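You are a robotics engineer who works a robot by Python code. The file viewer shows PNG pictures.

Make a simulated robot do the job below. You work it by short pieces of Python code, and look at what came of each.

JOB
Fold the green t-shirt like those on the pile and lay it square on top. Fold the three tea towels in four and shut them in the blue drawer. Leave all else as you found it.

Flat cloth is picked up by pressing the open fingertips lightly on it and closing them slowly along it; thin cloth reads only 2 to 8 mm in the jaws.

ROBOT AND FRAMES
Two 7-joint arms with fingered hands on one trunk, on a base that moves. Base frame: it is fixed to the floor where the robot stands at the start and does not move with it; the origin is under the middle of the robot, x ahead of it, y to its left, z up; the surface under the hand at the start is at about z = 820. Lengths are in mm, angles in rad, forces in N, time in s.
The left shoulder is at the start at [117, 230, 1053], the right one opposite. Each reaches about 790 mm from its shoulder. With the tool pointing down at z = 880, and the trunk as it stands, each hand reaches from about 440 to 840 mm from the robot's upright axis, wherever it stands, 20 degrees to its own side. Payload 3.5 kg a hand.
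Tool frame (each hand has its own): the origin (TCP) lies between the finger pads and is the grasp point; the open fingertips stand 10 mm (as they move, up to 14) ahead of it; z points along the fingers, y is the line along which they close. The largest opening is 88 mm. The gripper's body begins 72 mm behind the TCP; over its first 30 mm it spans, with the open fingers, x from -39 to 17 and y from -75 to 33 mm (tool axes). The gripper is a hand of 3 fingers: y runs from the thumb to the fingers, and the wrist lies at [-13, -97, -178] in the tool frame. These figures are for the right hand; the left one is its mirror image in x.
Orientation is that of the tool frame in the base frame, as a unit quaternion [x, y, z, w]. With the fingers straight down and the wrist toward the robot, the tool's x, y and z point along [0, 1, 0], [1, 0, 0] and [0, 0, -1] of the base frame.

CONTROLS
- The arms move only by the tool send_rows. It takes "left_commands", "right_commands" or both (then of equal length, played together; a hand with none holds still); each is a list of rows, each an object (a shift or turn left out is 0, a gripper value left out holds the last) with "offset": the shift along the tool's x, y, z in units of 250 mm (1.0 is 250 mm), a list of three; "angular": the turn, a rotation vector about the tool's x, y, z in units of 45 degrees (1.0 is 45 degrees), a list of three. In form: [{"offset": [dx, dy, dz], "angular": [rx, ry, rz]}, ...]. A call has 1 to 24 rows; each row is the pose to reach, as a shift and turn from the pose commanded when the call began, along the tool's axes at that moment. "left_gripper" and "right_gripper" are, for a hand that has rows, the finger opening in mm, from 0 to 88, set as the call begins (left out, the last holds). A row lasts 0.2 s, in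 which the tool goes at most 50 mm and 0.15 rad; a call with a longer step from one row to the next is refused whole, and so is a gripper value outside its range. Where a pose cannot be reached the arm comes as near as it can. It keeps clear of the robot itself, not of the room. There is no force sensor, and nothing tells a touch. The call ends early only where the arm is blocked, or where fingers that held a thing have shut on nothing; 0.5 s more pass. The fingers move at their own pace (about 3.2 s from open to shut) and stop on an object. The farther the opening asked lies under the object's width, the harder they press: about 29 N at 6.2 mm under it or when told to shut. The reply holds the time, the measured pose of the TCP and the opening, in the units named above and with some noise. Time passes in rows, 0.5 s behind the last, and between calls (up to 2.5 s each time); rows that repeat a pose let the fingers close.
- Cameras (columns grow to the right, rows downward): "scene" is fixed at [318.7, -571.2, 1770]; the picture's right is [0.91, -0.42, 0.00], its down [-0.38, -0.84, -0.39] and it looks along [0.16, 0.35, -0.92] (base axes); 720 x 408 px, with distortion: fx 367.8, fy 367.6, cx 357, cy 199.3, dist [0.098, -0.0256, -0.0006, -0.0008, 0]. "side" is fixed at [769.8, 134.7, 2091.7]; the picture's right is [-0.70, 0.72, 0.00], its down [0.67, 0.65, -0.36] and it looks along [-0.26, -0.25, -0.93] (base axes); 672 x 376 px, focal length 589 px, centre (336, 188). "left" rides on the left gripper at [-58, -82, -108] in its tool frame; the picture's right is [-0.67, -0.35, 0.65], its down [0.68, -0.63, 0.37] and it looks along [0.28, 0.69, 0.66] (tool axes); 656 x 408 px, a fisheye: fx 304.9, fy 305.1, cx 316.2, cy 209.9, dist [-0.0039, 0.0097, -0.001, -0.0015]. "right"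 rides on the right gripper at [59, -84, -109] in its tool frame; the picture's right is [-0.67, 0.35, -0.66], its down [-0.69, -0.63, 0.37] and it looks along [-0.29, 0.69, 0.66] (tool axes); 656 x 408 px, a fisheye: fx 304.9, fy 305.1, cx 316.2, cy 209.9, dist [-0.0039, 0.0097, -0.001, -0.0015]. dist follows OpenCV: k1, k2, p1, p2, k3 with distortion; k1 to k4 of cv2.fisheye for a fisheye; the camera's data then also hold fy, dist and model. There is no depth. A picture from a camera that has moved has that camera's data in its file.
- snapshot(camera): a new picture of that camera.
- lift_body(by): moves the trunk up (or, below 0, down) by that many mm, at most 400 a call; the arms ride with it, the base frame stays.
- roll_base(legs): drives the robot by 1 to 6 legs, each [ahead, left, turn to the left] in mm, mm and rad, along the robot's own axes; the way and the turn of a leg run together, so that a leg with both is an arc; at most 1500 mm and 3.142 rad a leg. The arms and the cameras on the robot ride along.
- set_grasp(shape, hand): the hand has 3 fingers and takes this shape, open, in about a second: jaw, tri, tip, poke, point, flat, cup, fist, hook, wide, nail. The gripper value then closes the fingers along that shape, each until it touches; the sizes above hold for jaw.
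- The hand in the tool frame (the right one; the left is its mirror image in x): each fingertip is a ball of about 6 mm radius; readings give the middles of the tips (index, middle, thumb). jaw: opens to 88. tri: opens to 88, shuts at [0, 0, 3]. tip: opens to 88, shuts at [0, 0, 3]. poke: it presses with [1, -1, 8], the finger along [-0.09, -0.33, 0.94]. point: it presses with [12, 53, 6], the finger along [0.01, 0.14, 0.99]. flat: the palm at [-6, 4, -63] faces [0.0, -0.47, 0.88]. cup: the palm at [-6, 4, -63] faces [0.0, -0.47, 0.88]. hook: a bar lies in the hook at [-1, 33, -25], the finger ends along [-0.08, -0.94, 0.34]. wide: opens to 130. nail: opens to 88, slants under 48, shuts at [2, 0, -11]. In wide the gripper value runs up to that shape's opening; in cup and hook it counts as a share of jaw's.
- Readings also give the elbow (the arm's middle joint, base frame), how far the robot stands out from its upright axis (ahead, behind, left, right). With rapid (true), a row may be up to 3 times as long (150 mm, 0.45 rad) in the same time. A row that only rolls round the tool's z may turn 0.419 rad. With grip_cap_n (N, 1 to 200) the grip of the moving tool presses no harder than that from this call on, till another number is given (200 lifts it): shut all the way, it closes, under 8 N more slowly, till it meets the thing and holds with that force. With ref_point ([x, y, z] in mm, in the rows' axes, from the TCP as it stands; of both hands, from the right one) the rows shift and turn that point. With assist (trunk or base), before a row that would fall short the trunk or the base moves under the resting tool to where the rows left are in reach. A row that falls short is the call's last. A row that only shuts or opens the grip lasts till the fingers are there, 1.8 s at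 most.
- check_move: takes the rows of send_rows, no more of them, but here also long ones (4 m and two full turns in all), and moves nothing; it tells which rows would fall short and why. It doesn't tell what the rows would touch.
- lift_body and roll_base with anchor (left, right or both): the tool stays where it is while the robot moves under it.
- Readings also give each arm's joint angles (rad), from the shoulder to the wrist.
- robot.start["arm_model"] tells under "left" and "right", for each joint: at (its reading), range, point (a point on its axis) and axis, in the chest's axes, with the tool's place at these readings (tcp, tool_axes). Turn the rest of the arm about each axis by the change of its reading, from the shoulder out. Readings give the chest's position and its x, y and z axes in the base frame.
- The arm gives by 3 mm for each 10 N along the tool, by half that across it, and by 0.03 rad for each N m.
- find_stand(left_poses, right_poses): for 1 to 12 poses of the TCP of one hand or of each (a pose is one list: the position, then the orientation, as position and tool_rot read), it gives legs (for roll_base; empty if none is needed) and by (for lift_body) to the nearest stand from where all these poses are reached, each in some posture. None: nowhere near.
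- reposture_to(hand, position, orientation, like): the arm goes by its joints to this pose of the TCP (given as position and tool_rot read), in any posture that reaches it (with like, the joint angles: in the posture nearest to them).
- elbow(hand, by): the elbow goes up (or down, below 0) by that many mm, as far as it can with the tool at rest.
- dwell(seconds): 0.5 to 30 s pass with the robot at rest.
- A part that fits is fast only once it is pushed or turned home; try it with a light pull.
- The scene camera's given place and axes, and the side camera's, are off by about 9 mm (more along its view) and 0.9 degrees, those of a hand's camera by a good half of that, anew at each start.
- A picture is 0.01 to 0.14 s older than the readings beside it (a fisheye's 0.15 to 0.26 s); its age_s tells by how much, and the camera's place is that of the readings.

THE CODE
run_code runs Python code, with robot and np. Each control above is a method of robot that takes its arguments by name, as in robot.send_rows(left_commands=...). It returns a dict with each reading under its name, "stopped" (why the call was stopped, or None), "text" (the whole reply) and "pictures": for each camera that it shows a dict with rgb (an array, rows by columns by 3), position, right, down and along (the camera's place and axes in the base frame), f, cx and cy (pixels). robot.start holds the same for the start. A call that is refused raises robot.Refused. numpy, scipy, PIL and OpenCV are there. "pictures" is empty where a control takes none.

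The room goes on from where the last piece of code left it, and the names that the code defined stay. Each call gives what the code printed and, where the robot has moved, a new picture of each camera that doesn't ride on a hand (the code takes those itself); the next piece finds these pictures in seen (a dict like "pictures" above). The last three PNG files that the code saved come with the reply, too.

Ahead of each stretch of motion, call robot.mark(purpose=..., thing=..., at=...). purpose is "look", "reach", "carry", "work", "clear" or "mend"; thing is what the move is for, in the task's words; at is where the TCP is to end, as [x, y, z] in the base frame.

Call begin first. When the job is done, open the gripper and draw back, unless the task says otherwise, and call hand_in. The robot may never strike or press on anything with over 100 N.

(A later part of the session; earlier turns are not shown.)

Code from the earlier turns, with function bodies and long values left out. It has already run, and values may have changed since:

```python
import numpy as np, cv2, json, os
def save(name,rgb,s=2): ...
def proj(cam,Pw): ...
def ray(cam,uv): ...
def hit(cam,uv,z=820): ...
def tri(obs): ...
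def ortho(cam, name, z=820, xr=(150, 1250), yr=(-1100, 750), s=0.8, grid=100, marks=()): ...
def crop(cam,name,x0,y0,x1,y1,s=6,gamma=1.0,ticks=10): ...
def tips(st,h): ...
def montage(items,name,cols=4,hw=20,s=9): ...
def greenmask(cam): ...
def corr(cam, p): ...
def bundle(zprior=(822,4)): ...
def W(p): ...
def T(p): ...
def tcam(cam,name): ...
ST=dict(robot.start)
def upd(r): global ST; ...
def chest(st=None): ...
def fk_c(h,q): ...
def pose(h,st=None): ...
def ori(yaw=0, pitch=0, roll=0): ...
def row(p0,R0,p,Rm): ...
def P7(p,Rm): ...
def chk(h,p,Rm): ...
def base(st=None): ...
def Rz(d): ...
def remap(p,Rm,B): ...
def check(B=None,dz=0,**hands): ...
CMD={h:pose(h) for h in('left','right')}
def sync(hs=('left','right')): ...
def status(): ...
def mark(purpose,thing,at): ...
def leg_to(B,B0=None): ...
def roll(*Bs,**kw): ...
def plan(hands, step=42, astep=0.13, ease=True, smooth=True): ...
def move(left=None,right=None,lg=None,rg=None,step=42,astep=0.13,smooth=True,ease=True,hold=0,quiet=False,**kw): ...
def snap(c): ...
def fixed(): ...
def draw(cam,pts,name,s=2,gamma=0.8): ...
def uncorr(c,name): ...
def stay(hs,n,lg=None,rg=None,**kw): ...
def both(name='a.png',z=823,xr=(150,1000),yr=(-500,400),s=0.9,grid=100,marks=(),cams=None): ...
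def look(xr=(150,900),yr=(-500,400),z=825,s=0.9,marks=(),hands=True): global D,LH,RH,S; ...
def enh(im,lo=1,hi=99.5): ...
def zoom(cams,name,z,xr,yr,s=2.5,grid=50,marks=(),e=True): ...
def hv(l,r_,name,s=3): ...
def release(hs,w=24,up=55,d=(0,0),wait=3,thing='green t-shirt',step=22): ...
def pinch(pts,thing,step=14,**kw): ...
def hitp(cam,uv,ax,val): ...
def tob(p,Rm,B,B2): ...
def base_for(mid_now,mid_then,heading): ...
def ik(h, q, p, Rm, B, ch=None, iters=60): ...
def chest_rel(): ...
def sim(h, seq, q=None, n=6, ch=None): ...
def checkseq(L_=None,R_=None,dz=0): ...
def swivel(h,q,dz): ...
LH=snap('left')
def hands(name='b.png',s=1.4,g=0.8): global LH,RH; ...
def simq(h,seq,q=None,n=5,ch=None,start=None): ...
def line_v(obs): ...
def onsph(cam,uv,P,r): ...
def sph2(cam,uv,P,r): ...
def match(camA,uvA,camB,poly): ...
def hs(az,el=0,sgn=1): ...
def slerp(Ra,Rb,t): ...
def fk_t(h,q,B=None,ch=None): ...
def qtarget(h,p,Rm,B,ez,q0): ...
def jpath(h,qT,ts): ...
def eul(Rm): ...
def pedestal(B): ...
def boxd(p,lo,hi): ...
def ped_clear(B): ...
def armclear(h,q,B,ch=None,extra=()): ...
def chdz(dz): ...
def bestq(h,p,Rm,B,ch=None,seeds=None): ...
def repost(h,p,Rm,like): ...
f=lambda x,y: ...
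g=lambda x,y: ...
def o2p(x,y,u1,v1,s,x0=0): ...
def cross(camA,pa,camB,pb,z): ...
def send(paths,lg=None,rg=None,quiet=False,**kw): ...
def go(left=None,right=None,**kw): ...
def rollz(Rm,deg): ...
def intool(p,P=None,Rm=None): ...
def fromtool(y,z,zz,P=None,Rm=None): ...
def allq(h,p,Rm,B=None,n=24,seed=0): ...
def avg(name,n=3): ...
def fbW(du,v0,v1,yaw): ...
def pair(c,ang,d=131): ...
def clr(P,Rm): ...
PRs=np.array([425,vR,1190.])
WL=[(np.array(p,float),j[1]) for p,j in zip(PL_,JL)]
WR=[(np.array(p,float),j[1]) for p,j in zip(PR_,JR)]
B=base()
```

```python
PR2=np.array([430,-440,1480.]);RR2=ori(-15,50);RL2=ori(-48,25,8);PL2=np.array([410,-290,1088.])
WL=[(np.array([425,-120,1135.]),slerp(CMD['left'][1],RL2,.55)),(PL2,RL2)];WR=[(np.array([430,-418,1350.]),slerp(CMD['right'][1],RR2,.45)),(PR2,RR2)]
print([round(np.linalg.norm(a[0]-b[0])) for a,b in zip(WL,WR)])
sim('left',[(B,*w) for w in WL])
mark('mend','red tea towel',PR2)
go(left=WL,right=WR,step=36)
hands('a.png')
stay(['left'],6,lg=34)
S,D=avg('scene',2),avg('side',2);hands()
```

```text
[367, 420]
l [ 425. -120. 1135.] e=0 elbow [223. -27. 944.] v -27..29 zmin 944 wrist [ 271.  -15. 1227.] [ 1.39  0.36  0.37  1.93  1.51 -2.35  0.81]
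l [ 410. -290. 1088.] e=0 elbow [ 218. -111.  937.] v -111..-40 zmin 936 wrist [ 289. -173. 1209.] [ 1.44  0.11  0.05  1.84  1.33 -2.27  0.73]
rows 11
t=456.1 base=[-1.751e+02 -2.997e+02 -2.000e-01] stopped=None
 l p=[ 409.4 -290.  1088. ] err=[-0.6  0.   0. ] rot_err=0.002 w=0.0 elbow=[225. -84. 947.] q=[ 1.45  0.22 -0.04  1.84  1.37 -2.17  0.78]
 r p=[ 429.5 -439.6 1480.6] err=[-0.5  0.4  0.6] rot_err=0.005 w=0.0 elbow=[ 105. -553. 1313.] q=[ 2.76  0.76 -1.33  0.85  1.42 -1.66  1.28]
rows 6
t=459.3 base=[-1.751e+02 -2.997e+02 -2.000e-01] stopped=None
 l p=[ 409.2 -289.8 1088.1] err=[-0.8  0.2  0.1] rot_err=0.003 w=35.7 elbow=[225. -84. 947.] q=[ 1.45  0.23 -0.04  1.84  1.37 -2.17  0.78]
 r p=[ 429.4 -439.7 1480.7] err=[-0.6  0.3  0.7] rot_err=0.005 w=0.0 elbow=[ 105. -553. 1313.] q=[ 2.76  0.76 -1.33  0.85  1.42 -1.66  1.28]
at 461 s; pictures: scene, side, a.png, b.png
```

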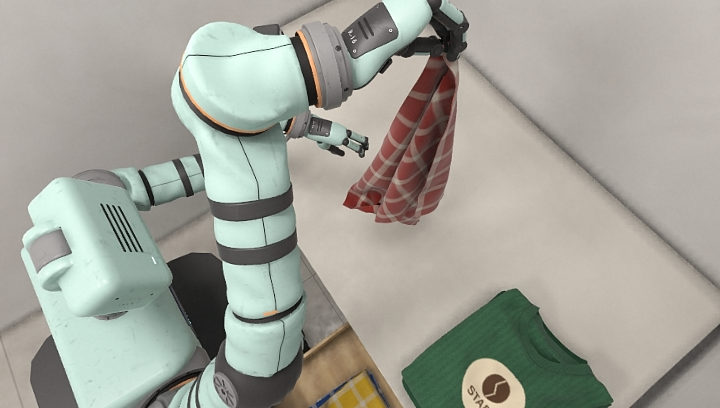

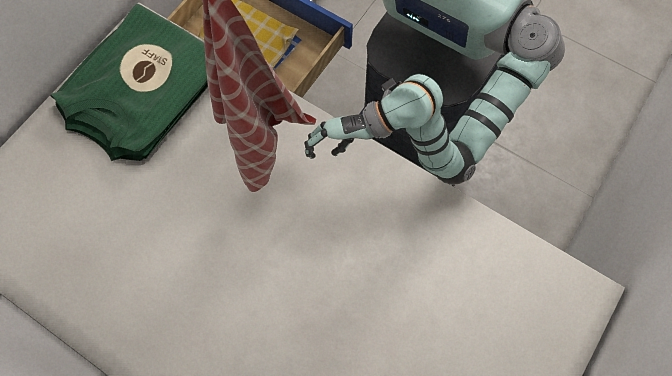

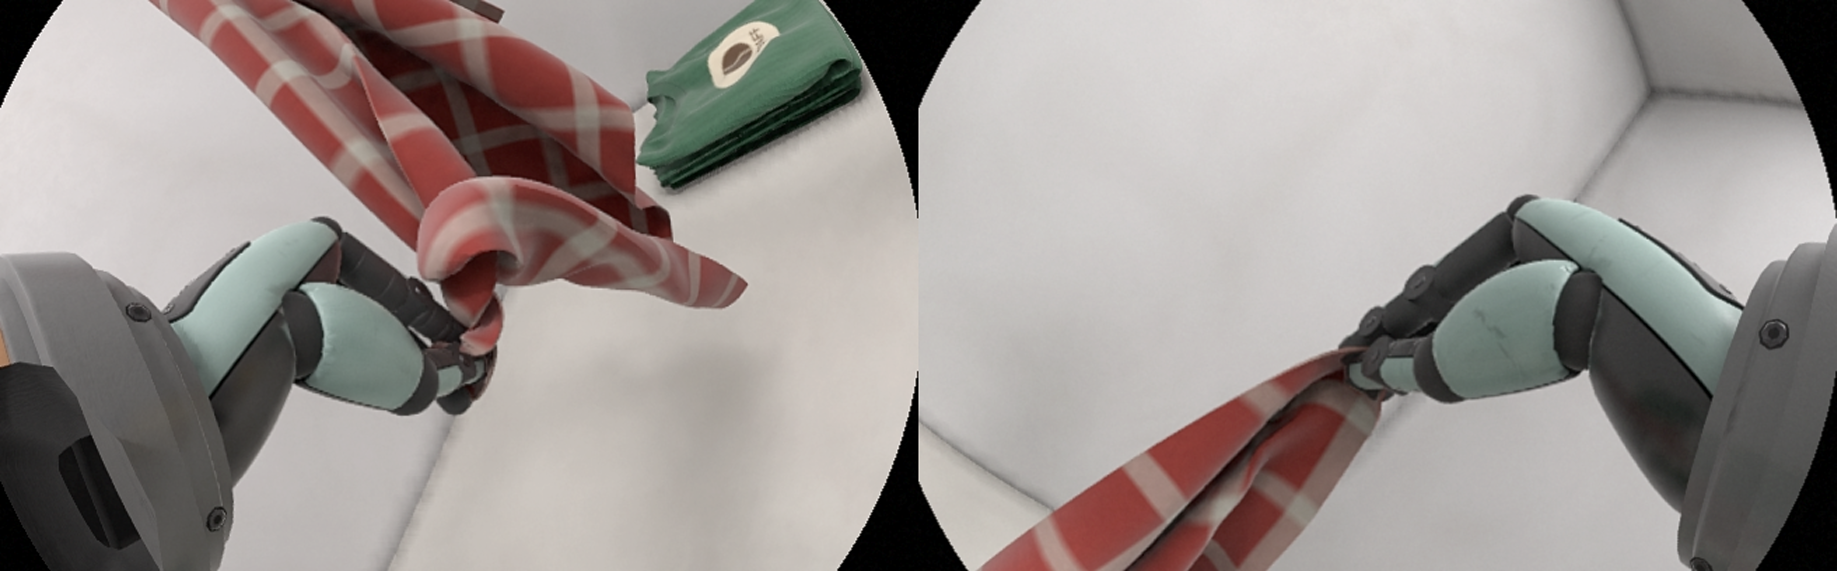

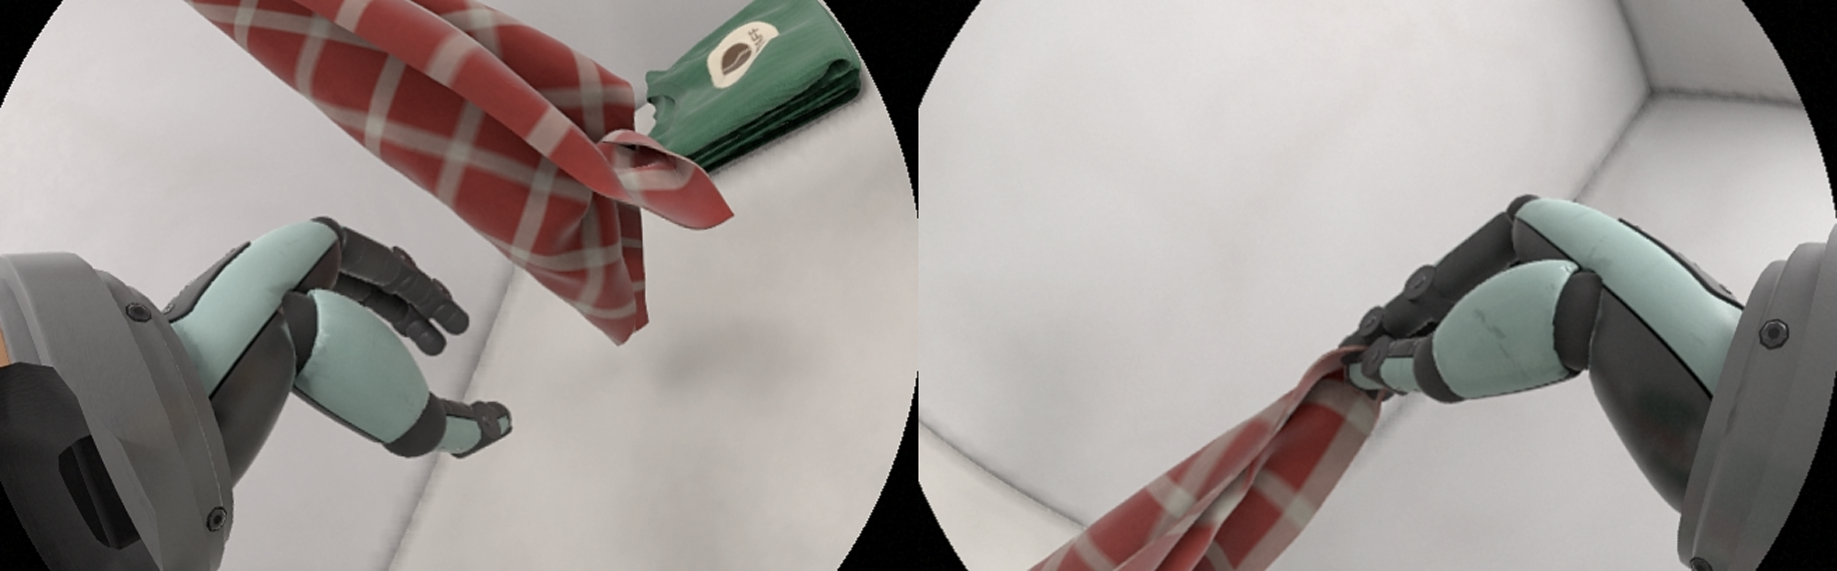

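```python
S,D=avg('scene',4),avg('side',4);hands()
crop(D,'d.png',190,0,340,205,s=6,gamma=0.6)
crop(S,'s.png',330,40,470,235,s=6,gamma=0.6)
crop(LH,'c.png',280,0,560,270,s=4,gamma=0.7);None
```

```text
at 465 s; pictures: d.png, s.png, c.png
```

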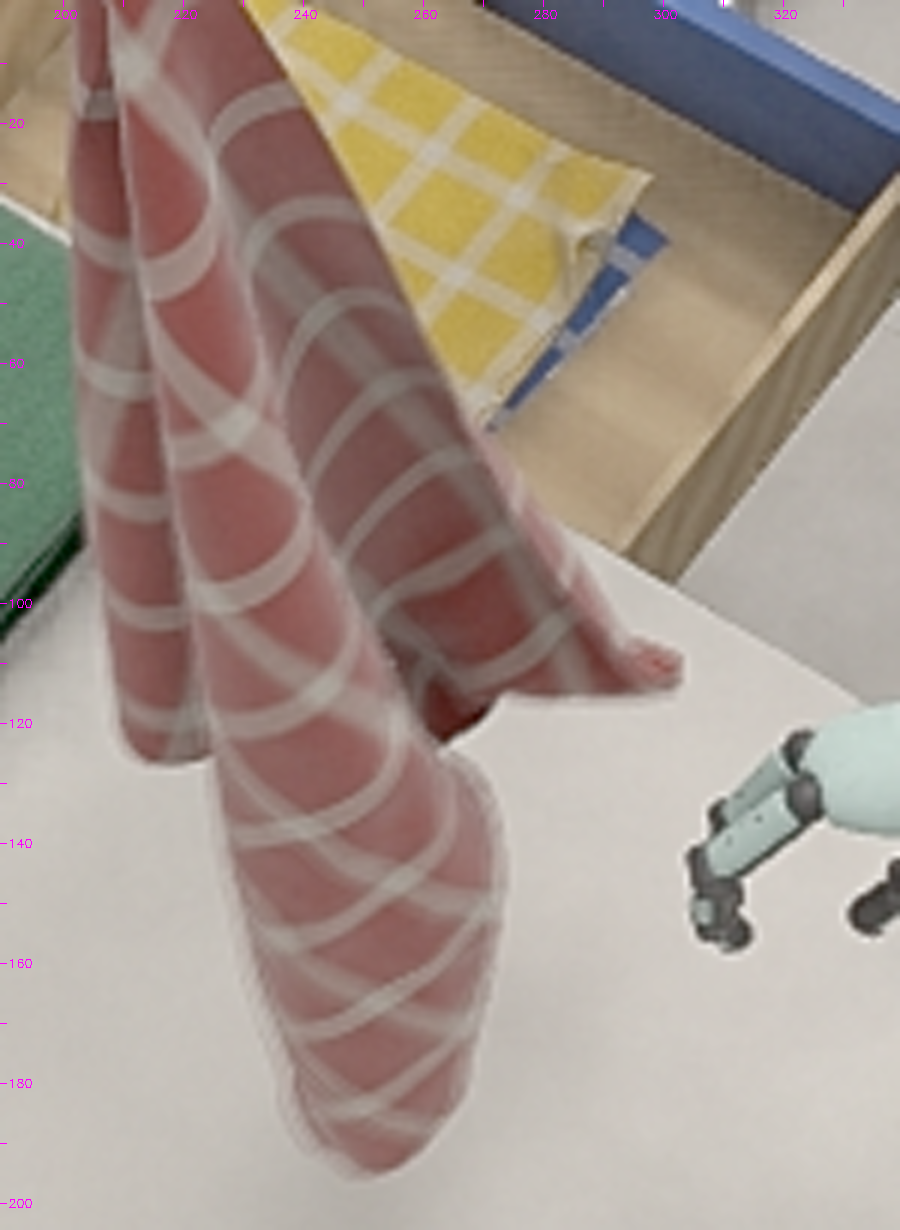

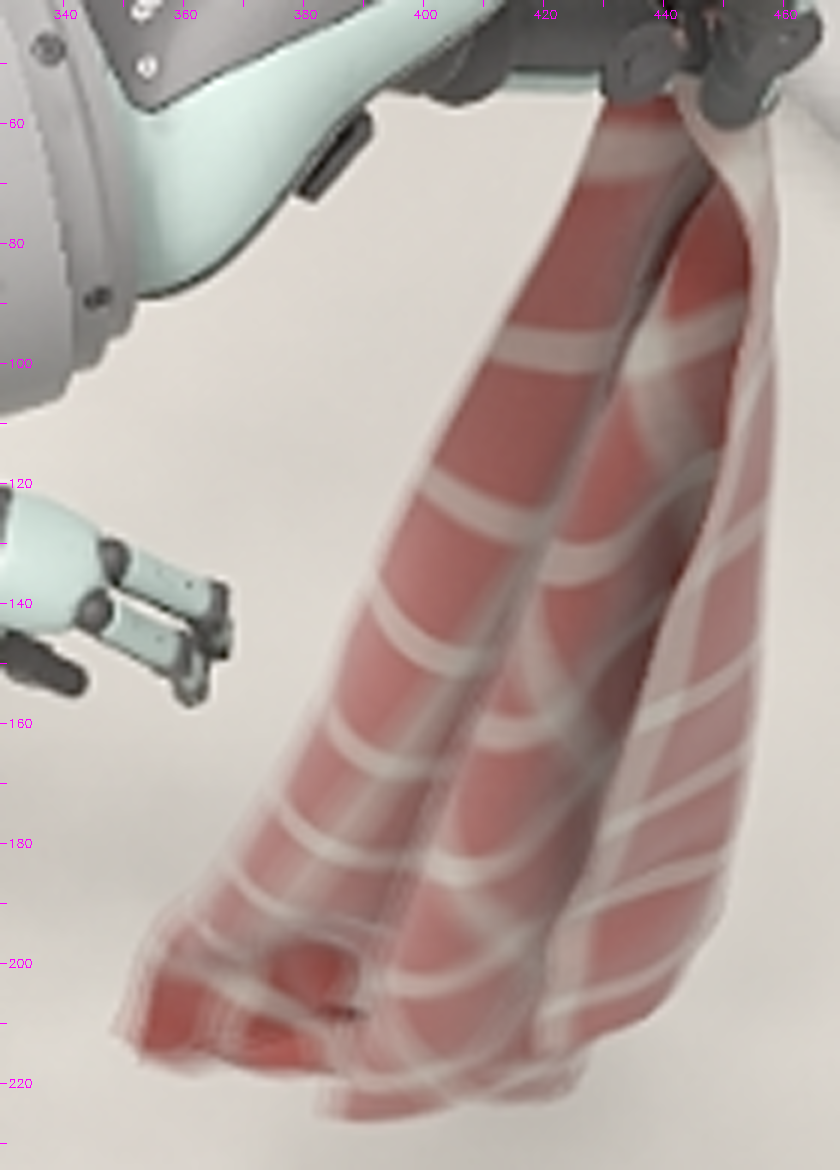

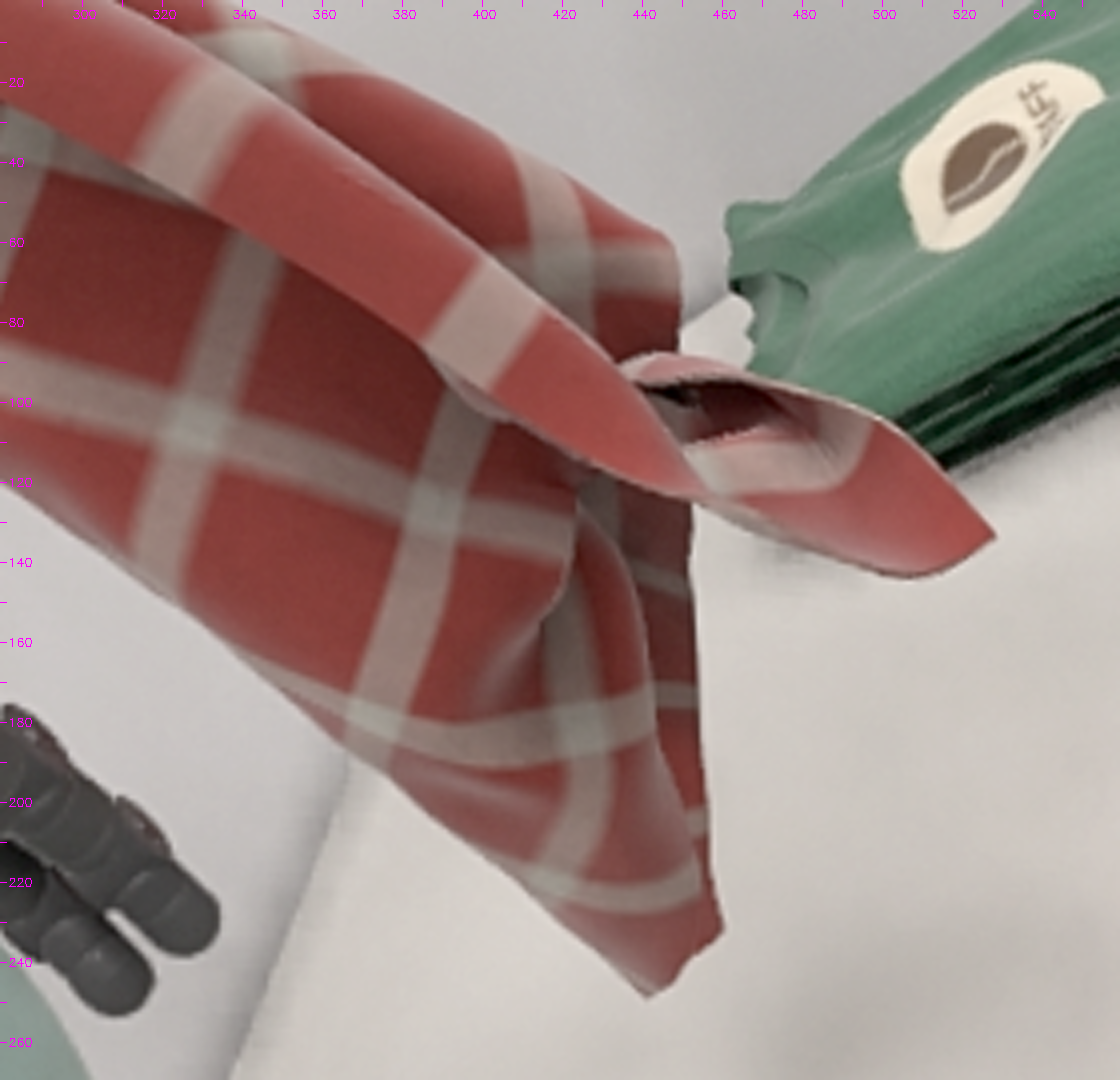

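```python
S,D=fixed();hands()
crop(D,'d.png',240,50,330,140,s=10,gamma=0.6)
crop(S,'s.png',335,160,425,235,s=11,gamma=0.6)
crop(LH,'c.png',360,40,560,190,s=6,gamma=0.7);None
```

```text
at 465 s; pictures: d.png, s.png, c.png
```

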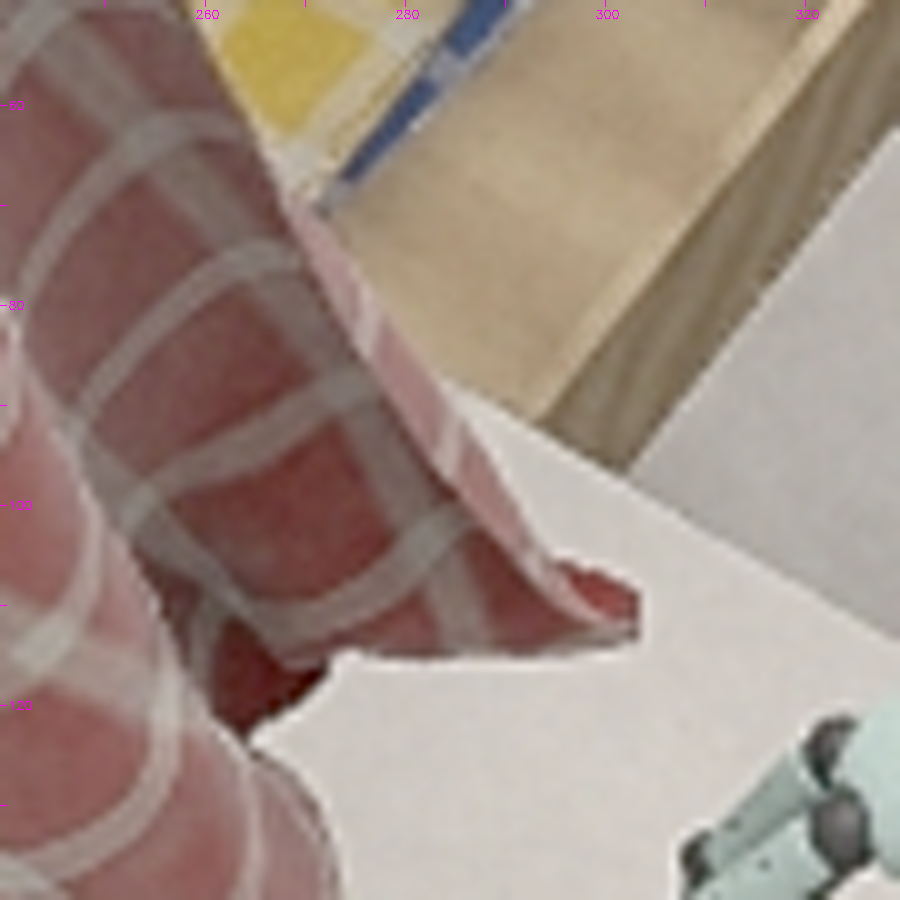

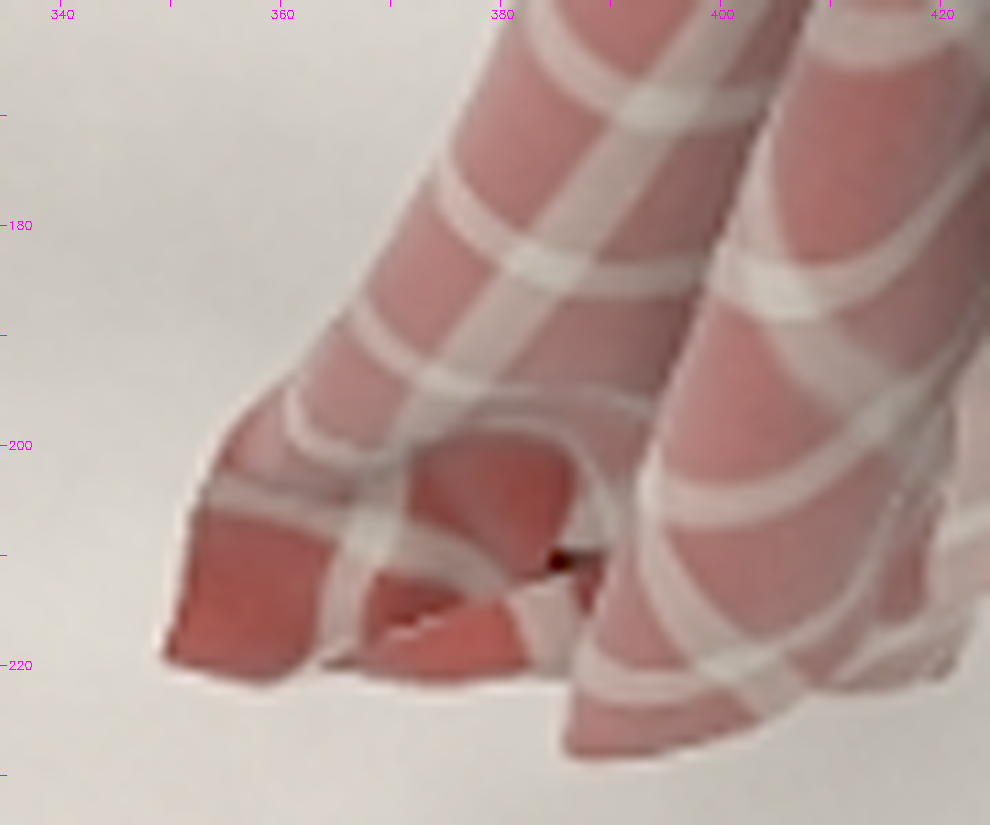

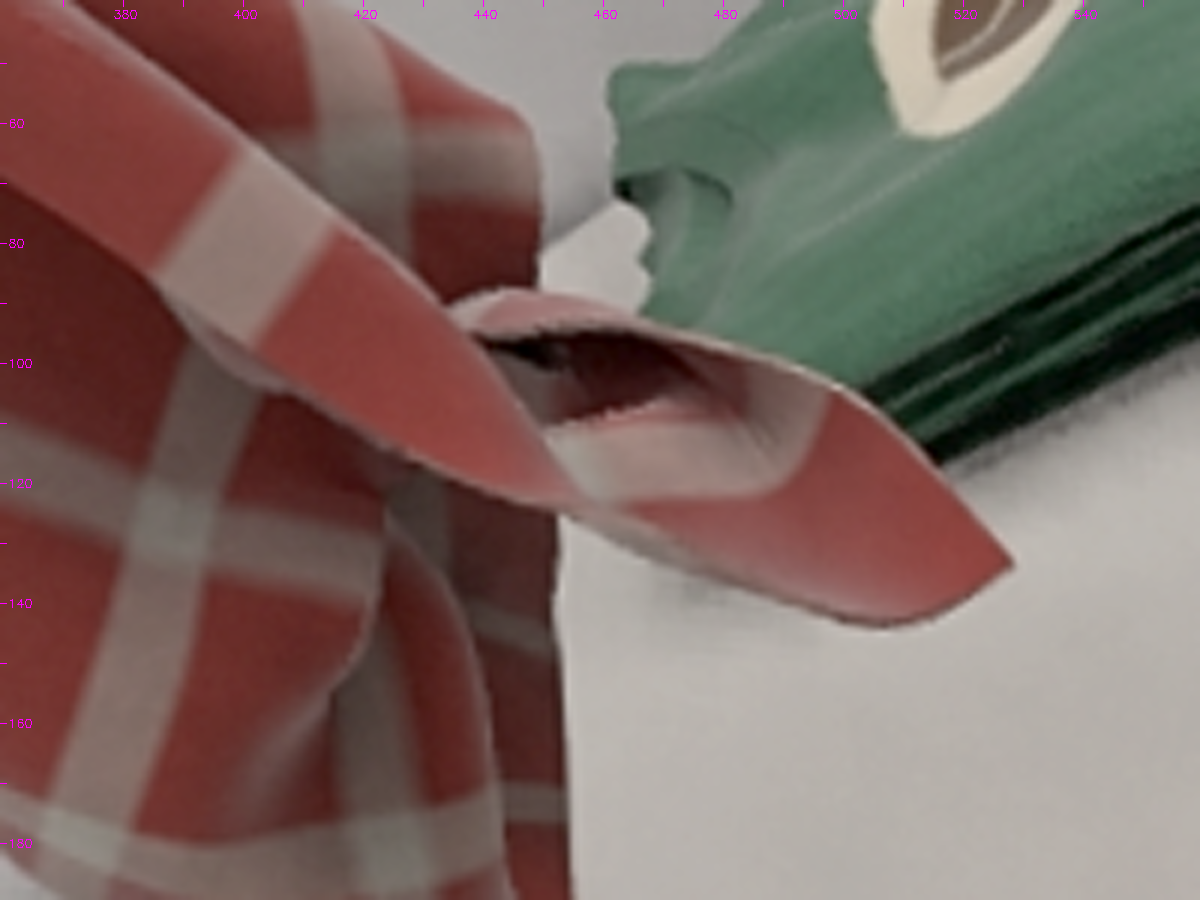

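```python
PRc=pose('right')[0]
C,e=tri([(S,(349.5,219.3)),(LH,(528,133.5))]);print('C',C.round(),e,proj(D,C).round(),np.linalg.norm(C-PRc))
Pl,e=tri([(S,(353,204)),(LH,(463,127))]);print('long45',Pl.round(),e,proj(D,Pl).round(),np.linalg.norm(Pl-C))
Ps,e=tri([(S,(364.5,219.5)),(LH,(492,101))]);print('short30',Ps.round(),e,proj(D,Ps).round(),np.linalg.norm(Ps-C))
for uv in ((515,141),(505,144),(485,137)): print('lh',match(LH,uv,S,[(349.5,219.3),(351,211),(352.5,205),(356,198),(361,193)]))
for uv in ((520,122),(508,111)): print('sh',match(LH,uv,S,[(349.5,219.3),(354,221),(359,221.5),(364,219.5)]))
p,e=tri([(S,(360.5,196)),(LH,(393,92))]);print('long95',p.round(),e,proj(D,p).round())
print(match(S,(368,208),D,[(303,113),(295,107),(286,100),(276,88)]))
```

```text
C [ 334. -392. 1033.] [0.31712406642280927, 0.31712406642282825] [302. 108.] 460.1402152053489
long45 [ 354. -379. 1067.] [2.611622570746438, 2.611622570746368] [301. 111.] 41.91757542505834
short30 [ 352. -417. 1051.] [2.2721659386542816, 2.2721659386542647] [287. 105.] 35.19580765914594
lh (0.0, array([ 341., -385., 1038.]), array([350., 214.]))
lh (0.0, array([ 346., -381., 1042.]), array([351., 211.]))
lh (0.0, array([ 351., -379., 1055.]), array([352., 206.]))
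sh (0.0, array([ 337., -401., 1037.]), array([353., 221.]))
sh (0.0, array([ 342., -409., 1043.]), array([358., 221.]))
long95 [ 369. -385. 1106.] [5.341506204409413, 5.341506204409258] [293. 106.]
(0.1, array([ 361., -417., 1107.]), array([281.,  94.]))
at 465 s; pictures: none, as the robot has not moved
```

```python
ld=np.array([.6,.53,.6]);sd=np.array([.38,-.8,.47]);Tg=C+15*ld+15*sd;print(Tg.round())
for az,el,ro in ((-65,0,0),(-65,0,-15),(-75,0,-15),(-75,5,-25),(-60,-8,-15)):
    Rm=rollz(hs(az,el,-1),ro);pre=Tg-Rm[:,2]*55
    print(az,el,ro,'y',Rm[:,1].round(2),[intool(p,Tg,Rm).tolist() for p in (C,Pl,Ps)])
    for dz in (0,70,120):
        q0=swivel('left',ST['left_joint angles'],dz) if dz else None
        r=simq('left',[(B,pre,Rm),(B,Tg,Rm)],q=q0,n=6)
        print('     ',dz,'E %.0f M %.2f'%(r['E'],r['M']),r['q'].round(2),fk_t('left',r['Q'][5])[2][3].round(),fk_t('left',r['q'])[2][3].round(),fk_t('left',r['q'])[2][5].round())
print(fk_t('left',swivel('left',ST['left_joint angles'],70))[2][3])
```

```text
[ 348. -396. 1049.]
-65 0 0 y [0.91 0.42 0.  ] [[16.0, -12.0, -10.0], [-18.0, 12.0, -13.0], [-1.0, -5.0, 20.0]]
      0 E 0 M 0.02 [ 0.75 -0.38 -0.37  2.15  0.11 -1.29  1.9 ] [  24. -198.  783.] [  43. -204.  794.] [ 180. -275. 1036.]
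      70 E 0 M 0.16 [ 0.92 -0.04 -0.51  2.16  0.17 -1.42  2.36] [ 99. -97. 786.] [ 114. -123.  801.] [ 180. -276. 1036.]
      120 E 0 M 0.16 [ 1.05  0.17 -0.63  2.17  0.22 -1.49  2.66] [140. -42. 816.] [155. -76. 831.] [ 180. -276. 1036.]
-65 0 -15 y [ 0.88  0.41 -0.26] [[19.0, -7.0, -10.0], [-21.0, 7.0, -13.0], [-0.0, -5.0, 20.0]]
      0 E 0 M 0.02 [ 0.85 -0.38 -0.33  2.15  0.23 -1.6   2.24] [  49. -203.  797.] [  64. -209.  808.] [ 180. -275. 1062.]
      70 E 0 M 0.16 [ 1.05  0.04 -0.52  2.16  0.42 -1.71  2.77] [133. -89. 811.] [ 148. -112.  829.] [ 180. -276. 1062.]
      120 E 0 M 0.02 [ 1.15  0.2  -0.62  2.17  0.5  -1.73  2.98] [166. -41. 842.] [178. -75. 857.] [ 180. -276. 1062.]
-75 0 -15 y [ 0.93  0.25 -0.26] [[19.0, -9.0, -8.0], [-20.0, 5.0, -15.0], [-1.0, -2.0, 21.0]]
      0 E 0 M 0.02 [ 0.87 -0.38 -0.2   2.14  0.51 -1.62  2.08] [  64. -202.  804.] [  71. -207.  811.] [ 204. -248. 1062.]
      70 E 0 M 0.20 [ 1.04  0.12 -0.45  2.16  0.62 -1.56  2.61] [143. -51. 818.] [153. -87. 830.] [ 204. -248. 1062.]
      120 E 0 M 0.14 [ 1.16  0.34 -0.59  2.16  0.64 -1.49  2.87] [172.  11. 863.] [186. -36. 870.] [ 204. -248. 1062.]
-75 5 -25 y [ 0.88  0.2  -0.42] [[19.0, -5.0, -9.0], [-22.0, 1.0, -14.0], [1.0, -1.0, 21.0]]
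      0 E 0 M 0.02 [ 0.89 -0.38 -0.18  2.14  0.58 -1.68  2.27] [  63. -202.  803.] [  73. -208.  813.] [ 207. -245. 1064.]
      70 E 0 M 0.21 [ 1.04  0.12 -0.43  2.15  0.69 -1.57  2.78] [141. -49. 816.] [154. -87. 830.] [ 207. -245. 1064.]
      120 E 0 M 0.02 [ 1.14  0.31 -0.55  2.16  0.7  -1.5   2.98] [167.   8. 855.] [182. -42. 862.] [ 207. -245. 1064.]
-60 -8 -15 y [ 0.82  0.51 -0.26] [[20.0, -6.0, -9.0], [-19.0, 9.0, -15.0], [-2.0, -7.0, 19.0]]
      0 E 0 M 0.02 [ 0.98 -0.34 -0.37  2.12  0.24 -1.88  2.43] [  76. -213.  818.] [  92. -207.  825.] [ 172. -294. 1087.]
      70 E 0 M 0.02 [ 1.19  0.07 -0.57  2.13  0.58 -2.04  2.98] [ 164. -106.  845.] [ 176. -116.  862.] [ 172. -294. 1087.]
      120 E 0 M 0.02 [ 1.19  0.07 -0.57  2.13  0.58 -2.04  2.98] [ 164. -106.  845.] [ 176. -116.  862.] [ 172. -294. 1087.]
[ 227.55889348   28.43810755 1017.67585099]
at 465 s; pictures: none, as the robot has not moved
```

```python
def rotabout(p,c,deg): return c+Rz(deg)@(np.asarray(p,float)-c)
for P,yaw,pit,ro in (((440,-440,1478),-30,52,24),((445,-420,1472),-25,55,30),((450,-400,1468),-20,55,35)):
    Rm=rollz(ori(yaw,pit),ro);P=np.array(P,float);r=simq('right',[(B,P,Rm)]);print('R',P,'E %.0f M %.2f'%(r['E'],r['M']),r['q'].round(2))
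PR3=np.array([445,-420,1472.]);RR3=rollz(ori(-25,55),30)
Tg2=rotabout(Tg,PRc,-40)+(PR3-PRc);print(Tg2.round())
for az,el,ro in ((-100,0,-15),(-95,-5,-15),(-105,-5,-25),(-90,-8,-15)):
    Rm=rollz(hs(az,el,-1),ro);pre=Tg2-Rm[:,2]*75
    for dz in (0,70,110):
        q0=swivel('left',ST['left_joint angles'],dz) if dz else None
        r=simq('left',[(B,pre,Rm),(B,Tg2,Rm)],q=q0,n=6)
        print(az,el,ro,dz,'E %.0f M %.2f'%(r['E'],r['M']),r['q'].round(2),fk_t('left',r['Q'][5])[2][3].round(),fk_t('left',r['q'])[2][3].round(),fk_t('left',r['q'])[2][5].round())
```

```text
R [ 440. -440. 1478.] E 15 M 0.10 [ 2.78  0.29 -1.47  0.14  1.2  -1.79  1.65]
R [ 445. -420. 1472.] E 10 M 0.20 [ 2.76  0.33 -1.46  0.3   1.22 -1.85  1.85]
R [ 450. -400. 1468.] E 14 M 0.05 [ 2.77  0.21 -1.46  0.09  1.21 -1.73  1.8 ]
[ 411. -335. 1040.]
-100 0 -15 0 E 0 M 0.27 [ 1.1  -0.14  0.27  1.78  1.38 -1.79  1.74] [163. -97. 842.] [ 149. -146.  841.] [ 342. -139. 1054.]
-100 0 -15 70 E 0 M 0.71 [ 1.1   0.45 -0.26  1.78  1.5  -1.11  1.83] [164.  51. 874.] [178.   9. 871.] [ 342. -139. 1054.]
-100 0 -15 110 E 0 M 0.71 [ 1.19  0.69 -0.5   1.79  1.53 -0.81  1.86] [163. 100. 918.] [187.  60. 918.] [ 342. -139. 1054.]
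-95 -5 -15 0 E 0 M 0.27 [ 1.11 -0.13  0.22  1.85  1.27 -1.83  1.82] [165. -98. 844.] [ 149. -147.  842.] [ 325. -148. 1070.]
-95 -5 -15 70 E 0 M 0.65 [ 1.12  0.47 -0.28  1.85  1.36 -1.21  2.  ] [166.  58. 882.] [182.  10. 877.] [ 325. -148. 1069.]
-95 -5 -15 110 E 0 M 0.65 [ 1.21  0.69 -0.5   1.85  1.36 -0.94  2.07] [163. 108. 930.] [190.  59. 923.] [ 325. -148. 1070.]
-105 -5 -25 0 E 0 M 0.42 [ 1.2   0.02  0.19  1.68  1.56 -1.94  1.99] [192. -67. 877.] [ 180. -113.  866.] [ 362. -138. 1087.]
-105 -5 -25 70 E 0 M 0.74 [ 1.24  0.57 -0.35  1.68  1.72 -1.25  1.94] [189.  61. 923.] [200.  26. 916.] [ 362. -138. 1087.]
-105 -5 -25 110 E 0 M 0.73 [ 1.34  0.77 -0.6   1.69  1.81 -0.97  1.88] [184.  98. 964.] [202.  65. 963.] [ 363. -138. 1087.]
-90 -8 -15 0 E 0 M 0.26 [ 1.1  -0.14  0.18  1.9   1.15 -1.85  1.88] [ 163. -103.  843.] [ 147. -150.  842.] [ 309. -158. 1079.]
-90 -8 -15 70 E 0 M 0.57 [ 1.14  0.46 -0.3   1.9   1.24 -1.29  2.15] [167.  60. 885.] [185.   8. 880.] [ 309. -158. 1079.]
-90 -8 -15 110 E 0 M 0.56 [ 1.22  0.68 -0.5   1.91  1.23 -1.06  2.25] [164. 110. 935.] [192.  54. 924.] [ 309. -158. 1079.]
at 465 s; pictures: none, as the robot has not moved
```

```python
PR3=np.array([420,-440,1472.]);RR3=rollz(ori(-24,55),30)
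r=simq('right',[(B,PR3,RR3)]);print(r['E'],r['M'],r['q'].round(2))
Tg2=rotabout(Tg,PRc,-39)+(PR3-PRc);Rg=rollz(hs(-100,-3,-1),-18);pre=Tg2-Rg[:,2]*85;print(Tg2.round(),pre.round())
mark('mend','red tea towel',Tg2)
upd(robot.elbow(hand='left',by=115));status()
if ST['left_joint angles'][1]>0.5:
    go(left=[(pre,Rg)],right=[(PR3,RR3)],step=22,astep=0.11)
    S,D=fixed();hands()
```

```text
0.11071913929036865 0.1906719296456978 [ 2.78  0.52 -1.47  0.63  1.36 -2.05  2.01]
[ 384. -355. 1040.] [ 399. -272. 1045.]
t=466.1 base=[-1.751e+02 -2.998e+02 -2.000e-01] stopped=None
 l p=[ 409.2 -289.5 1087.6] err=[-0.8  0.5 -0.4] rot_err=0.004 w=35.7 elbow=[ 217.   57. 1059.] q=[ 1.66  0.85 -0.65  1.85  1.5  -1.45  0.89]
 r p=[ 429.1 -439.6 1480.2] err=[-0.9  0.4  0.2] rot_err=0.005 w=0.0 elbow=[ 105. -553. 1312.] q=[ 2.76  0.76 -1.33  0.85  1.42 -1.66  1.28]
rows 18
t=471.1 base=[-1.751e+02 -2.997e+02 -2.000e-01] stopped=None
 l p=[ 398.7 -271.6 1044.8] err=[-0.4  0.2 -0.1] rot_err=0.004 w=35.7 elbow=[165. 107. 935.] q=[ 1.14  0.86 -0.42  1.87  1.73 -0.91  1.85]
 r p=[ 418.8 -440.4 1472.3] err=[-1.2 -0.4  0.3] rot_err=0.003 w=0.0 elbow=[ 106. -486. 1310.] q=[ 2.79  0.54 -1.48  0.65  1.38 -2.05  2.01]
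at 472 s; pictures: scene, side, b.png
```

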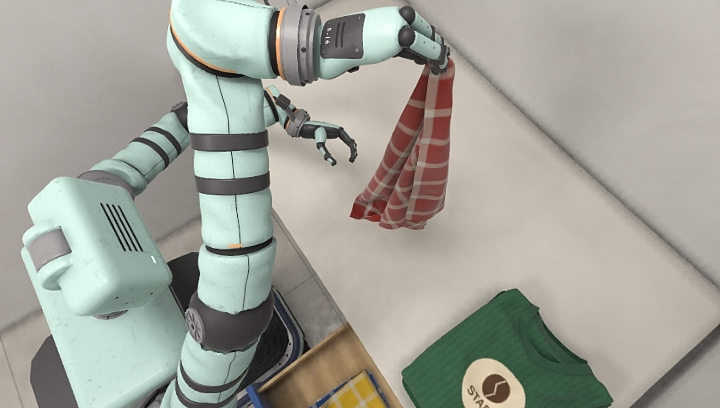

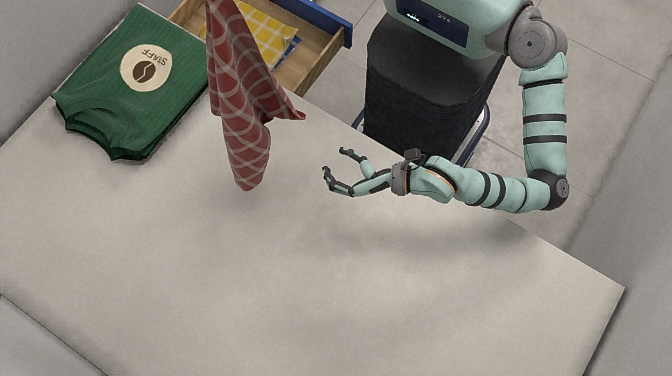

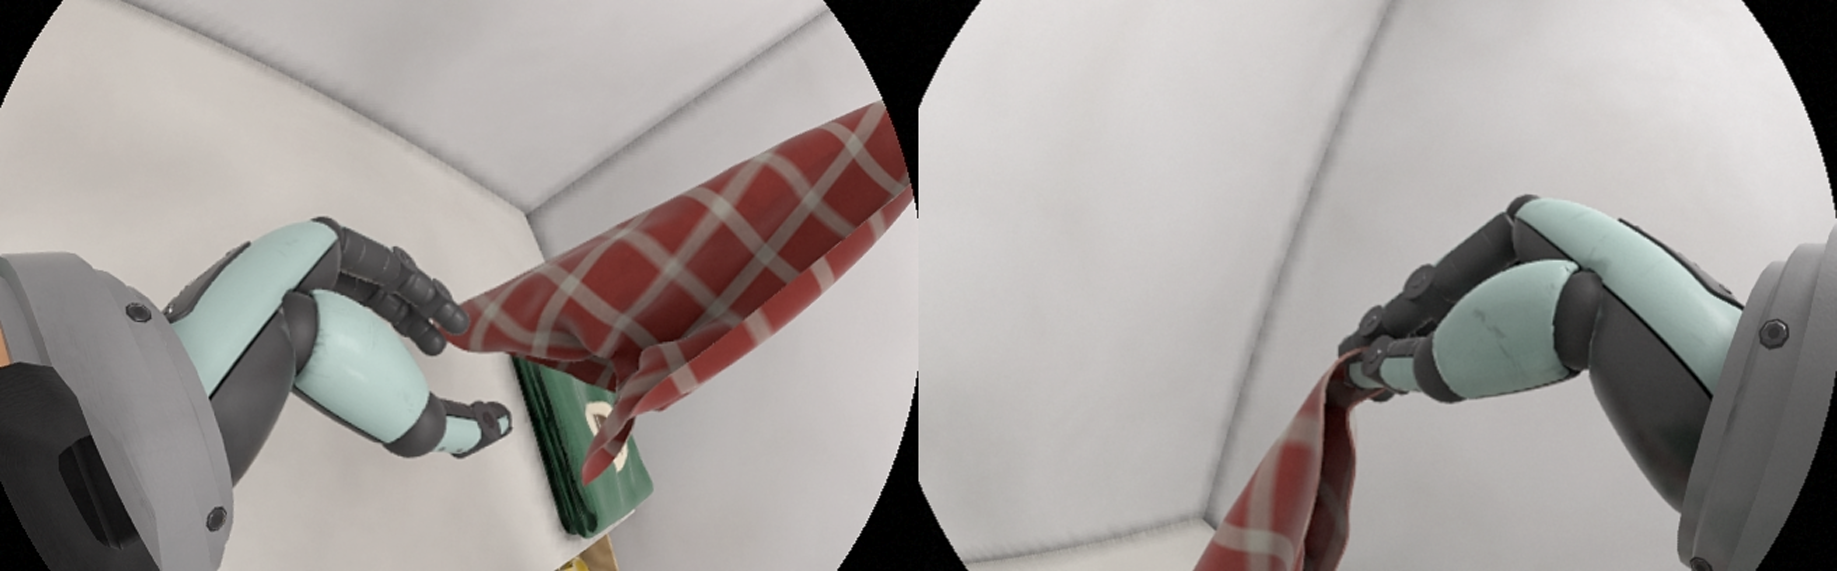

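```python
S,D=fixed();hands()
crop(D,'d.png',240,50,370,200,s=7,gamma=0.6)
crop(S,'s.png',310,130,440,240,s=9,gamma=0.6)
crop(LH,'c.png',360,210,560,370,s=6,gamma=0.7);None
```

```text
at 472 s; pictures: d.png, s.png, c.png
```

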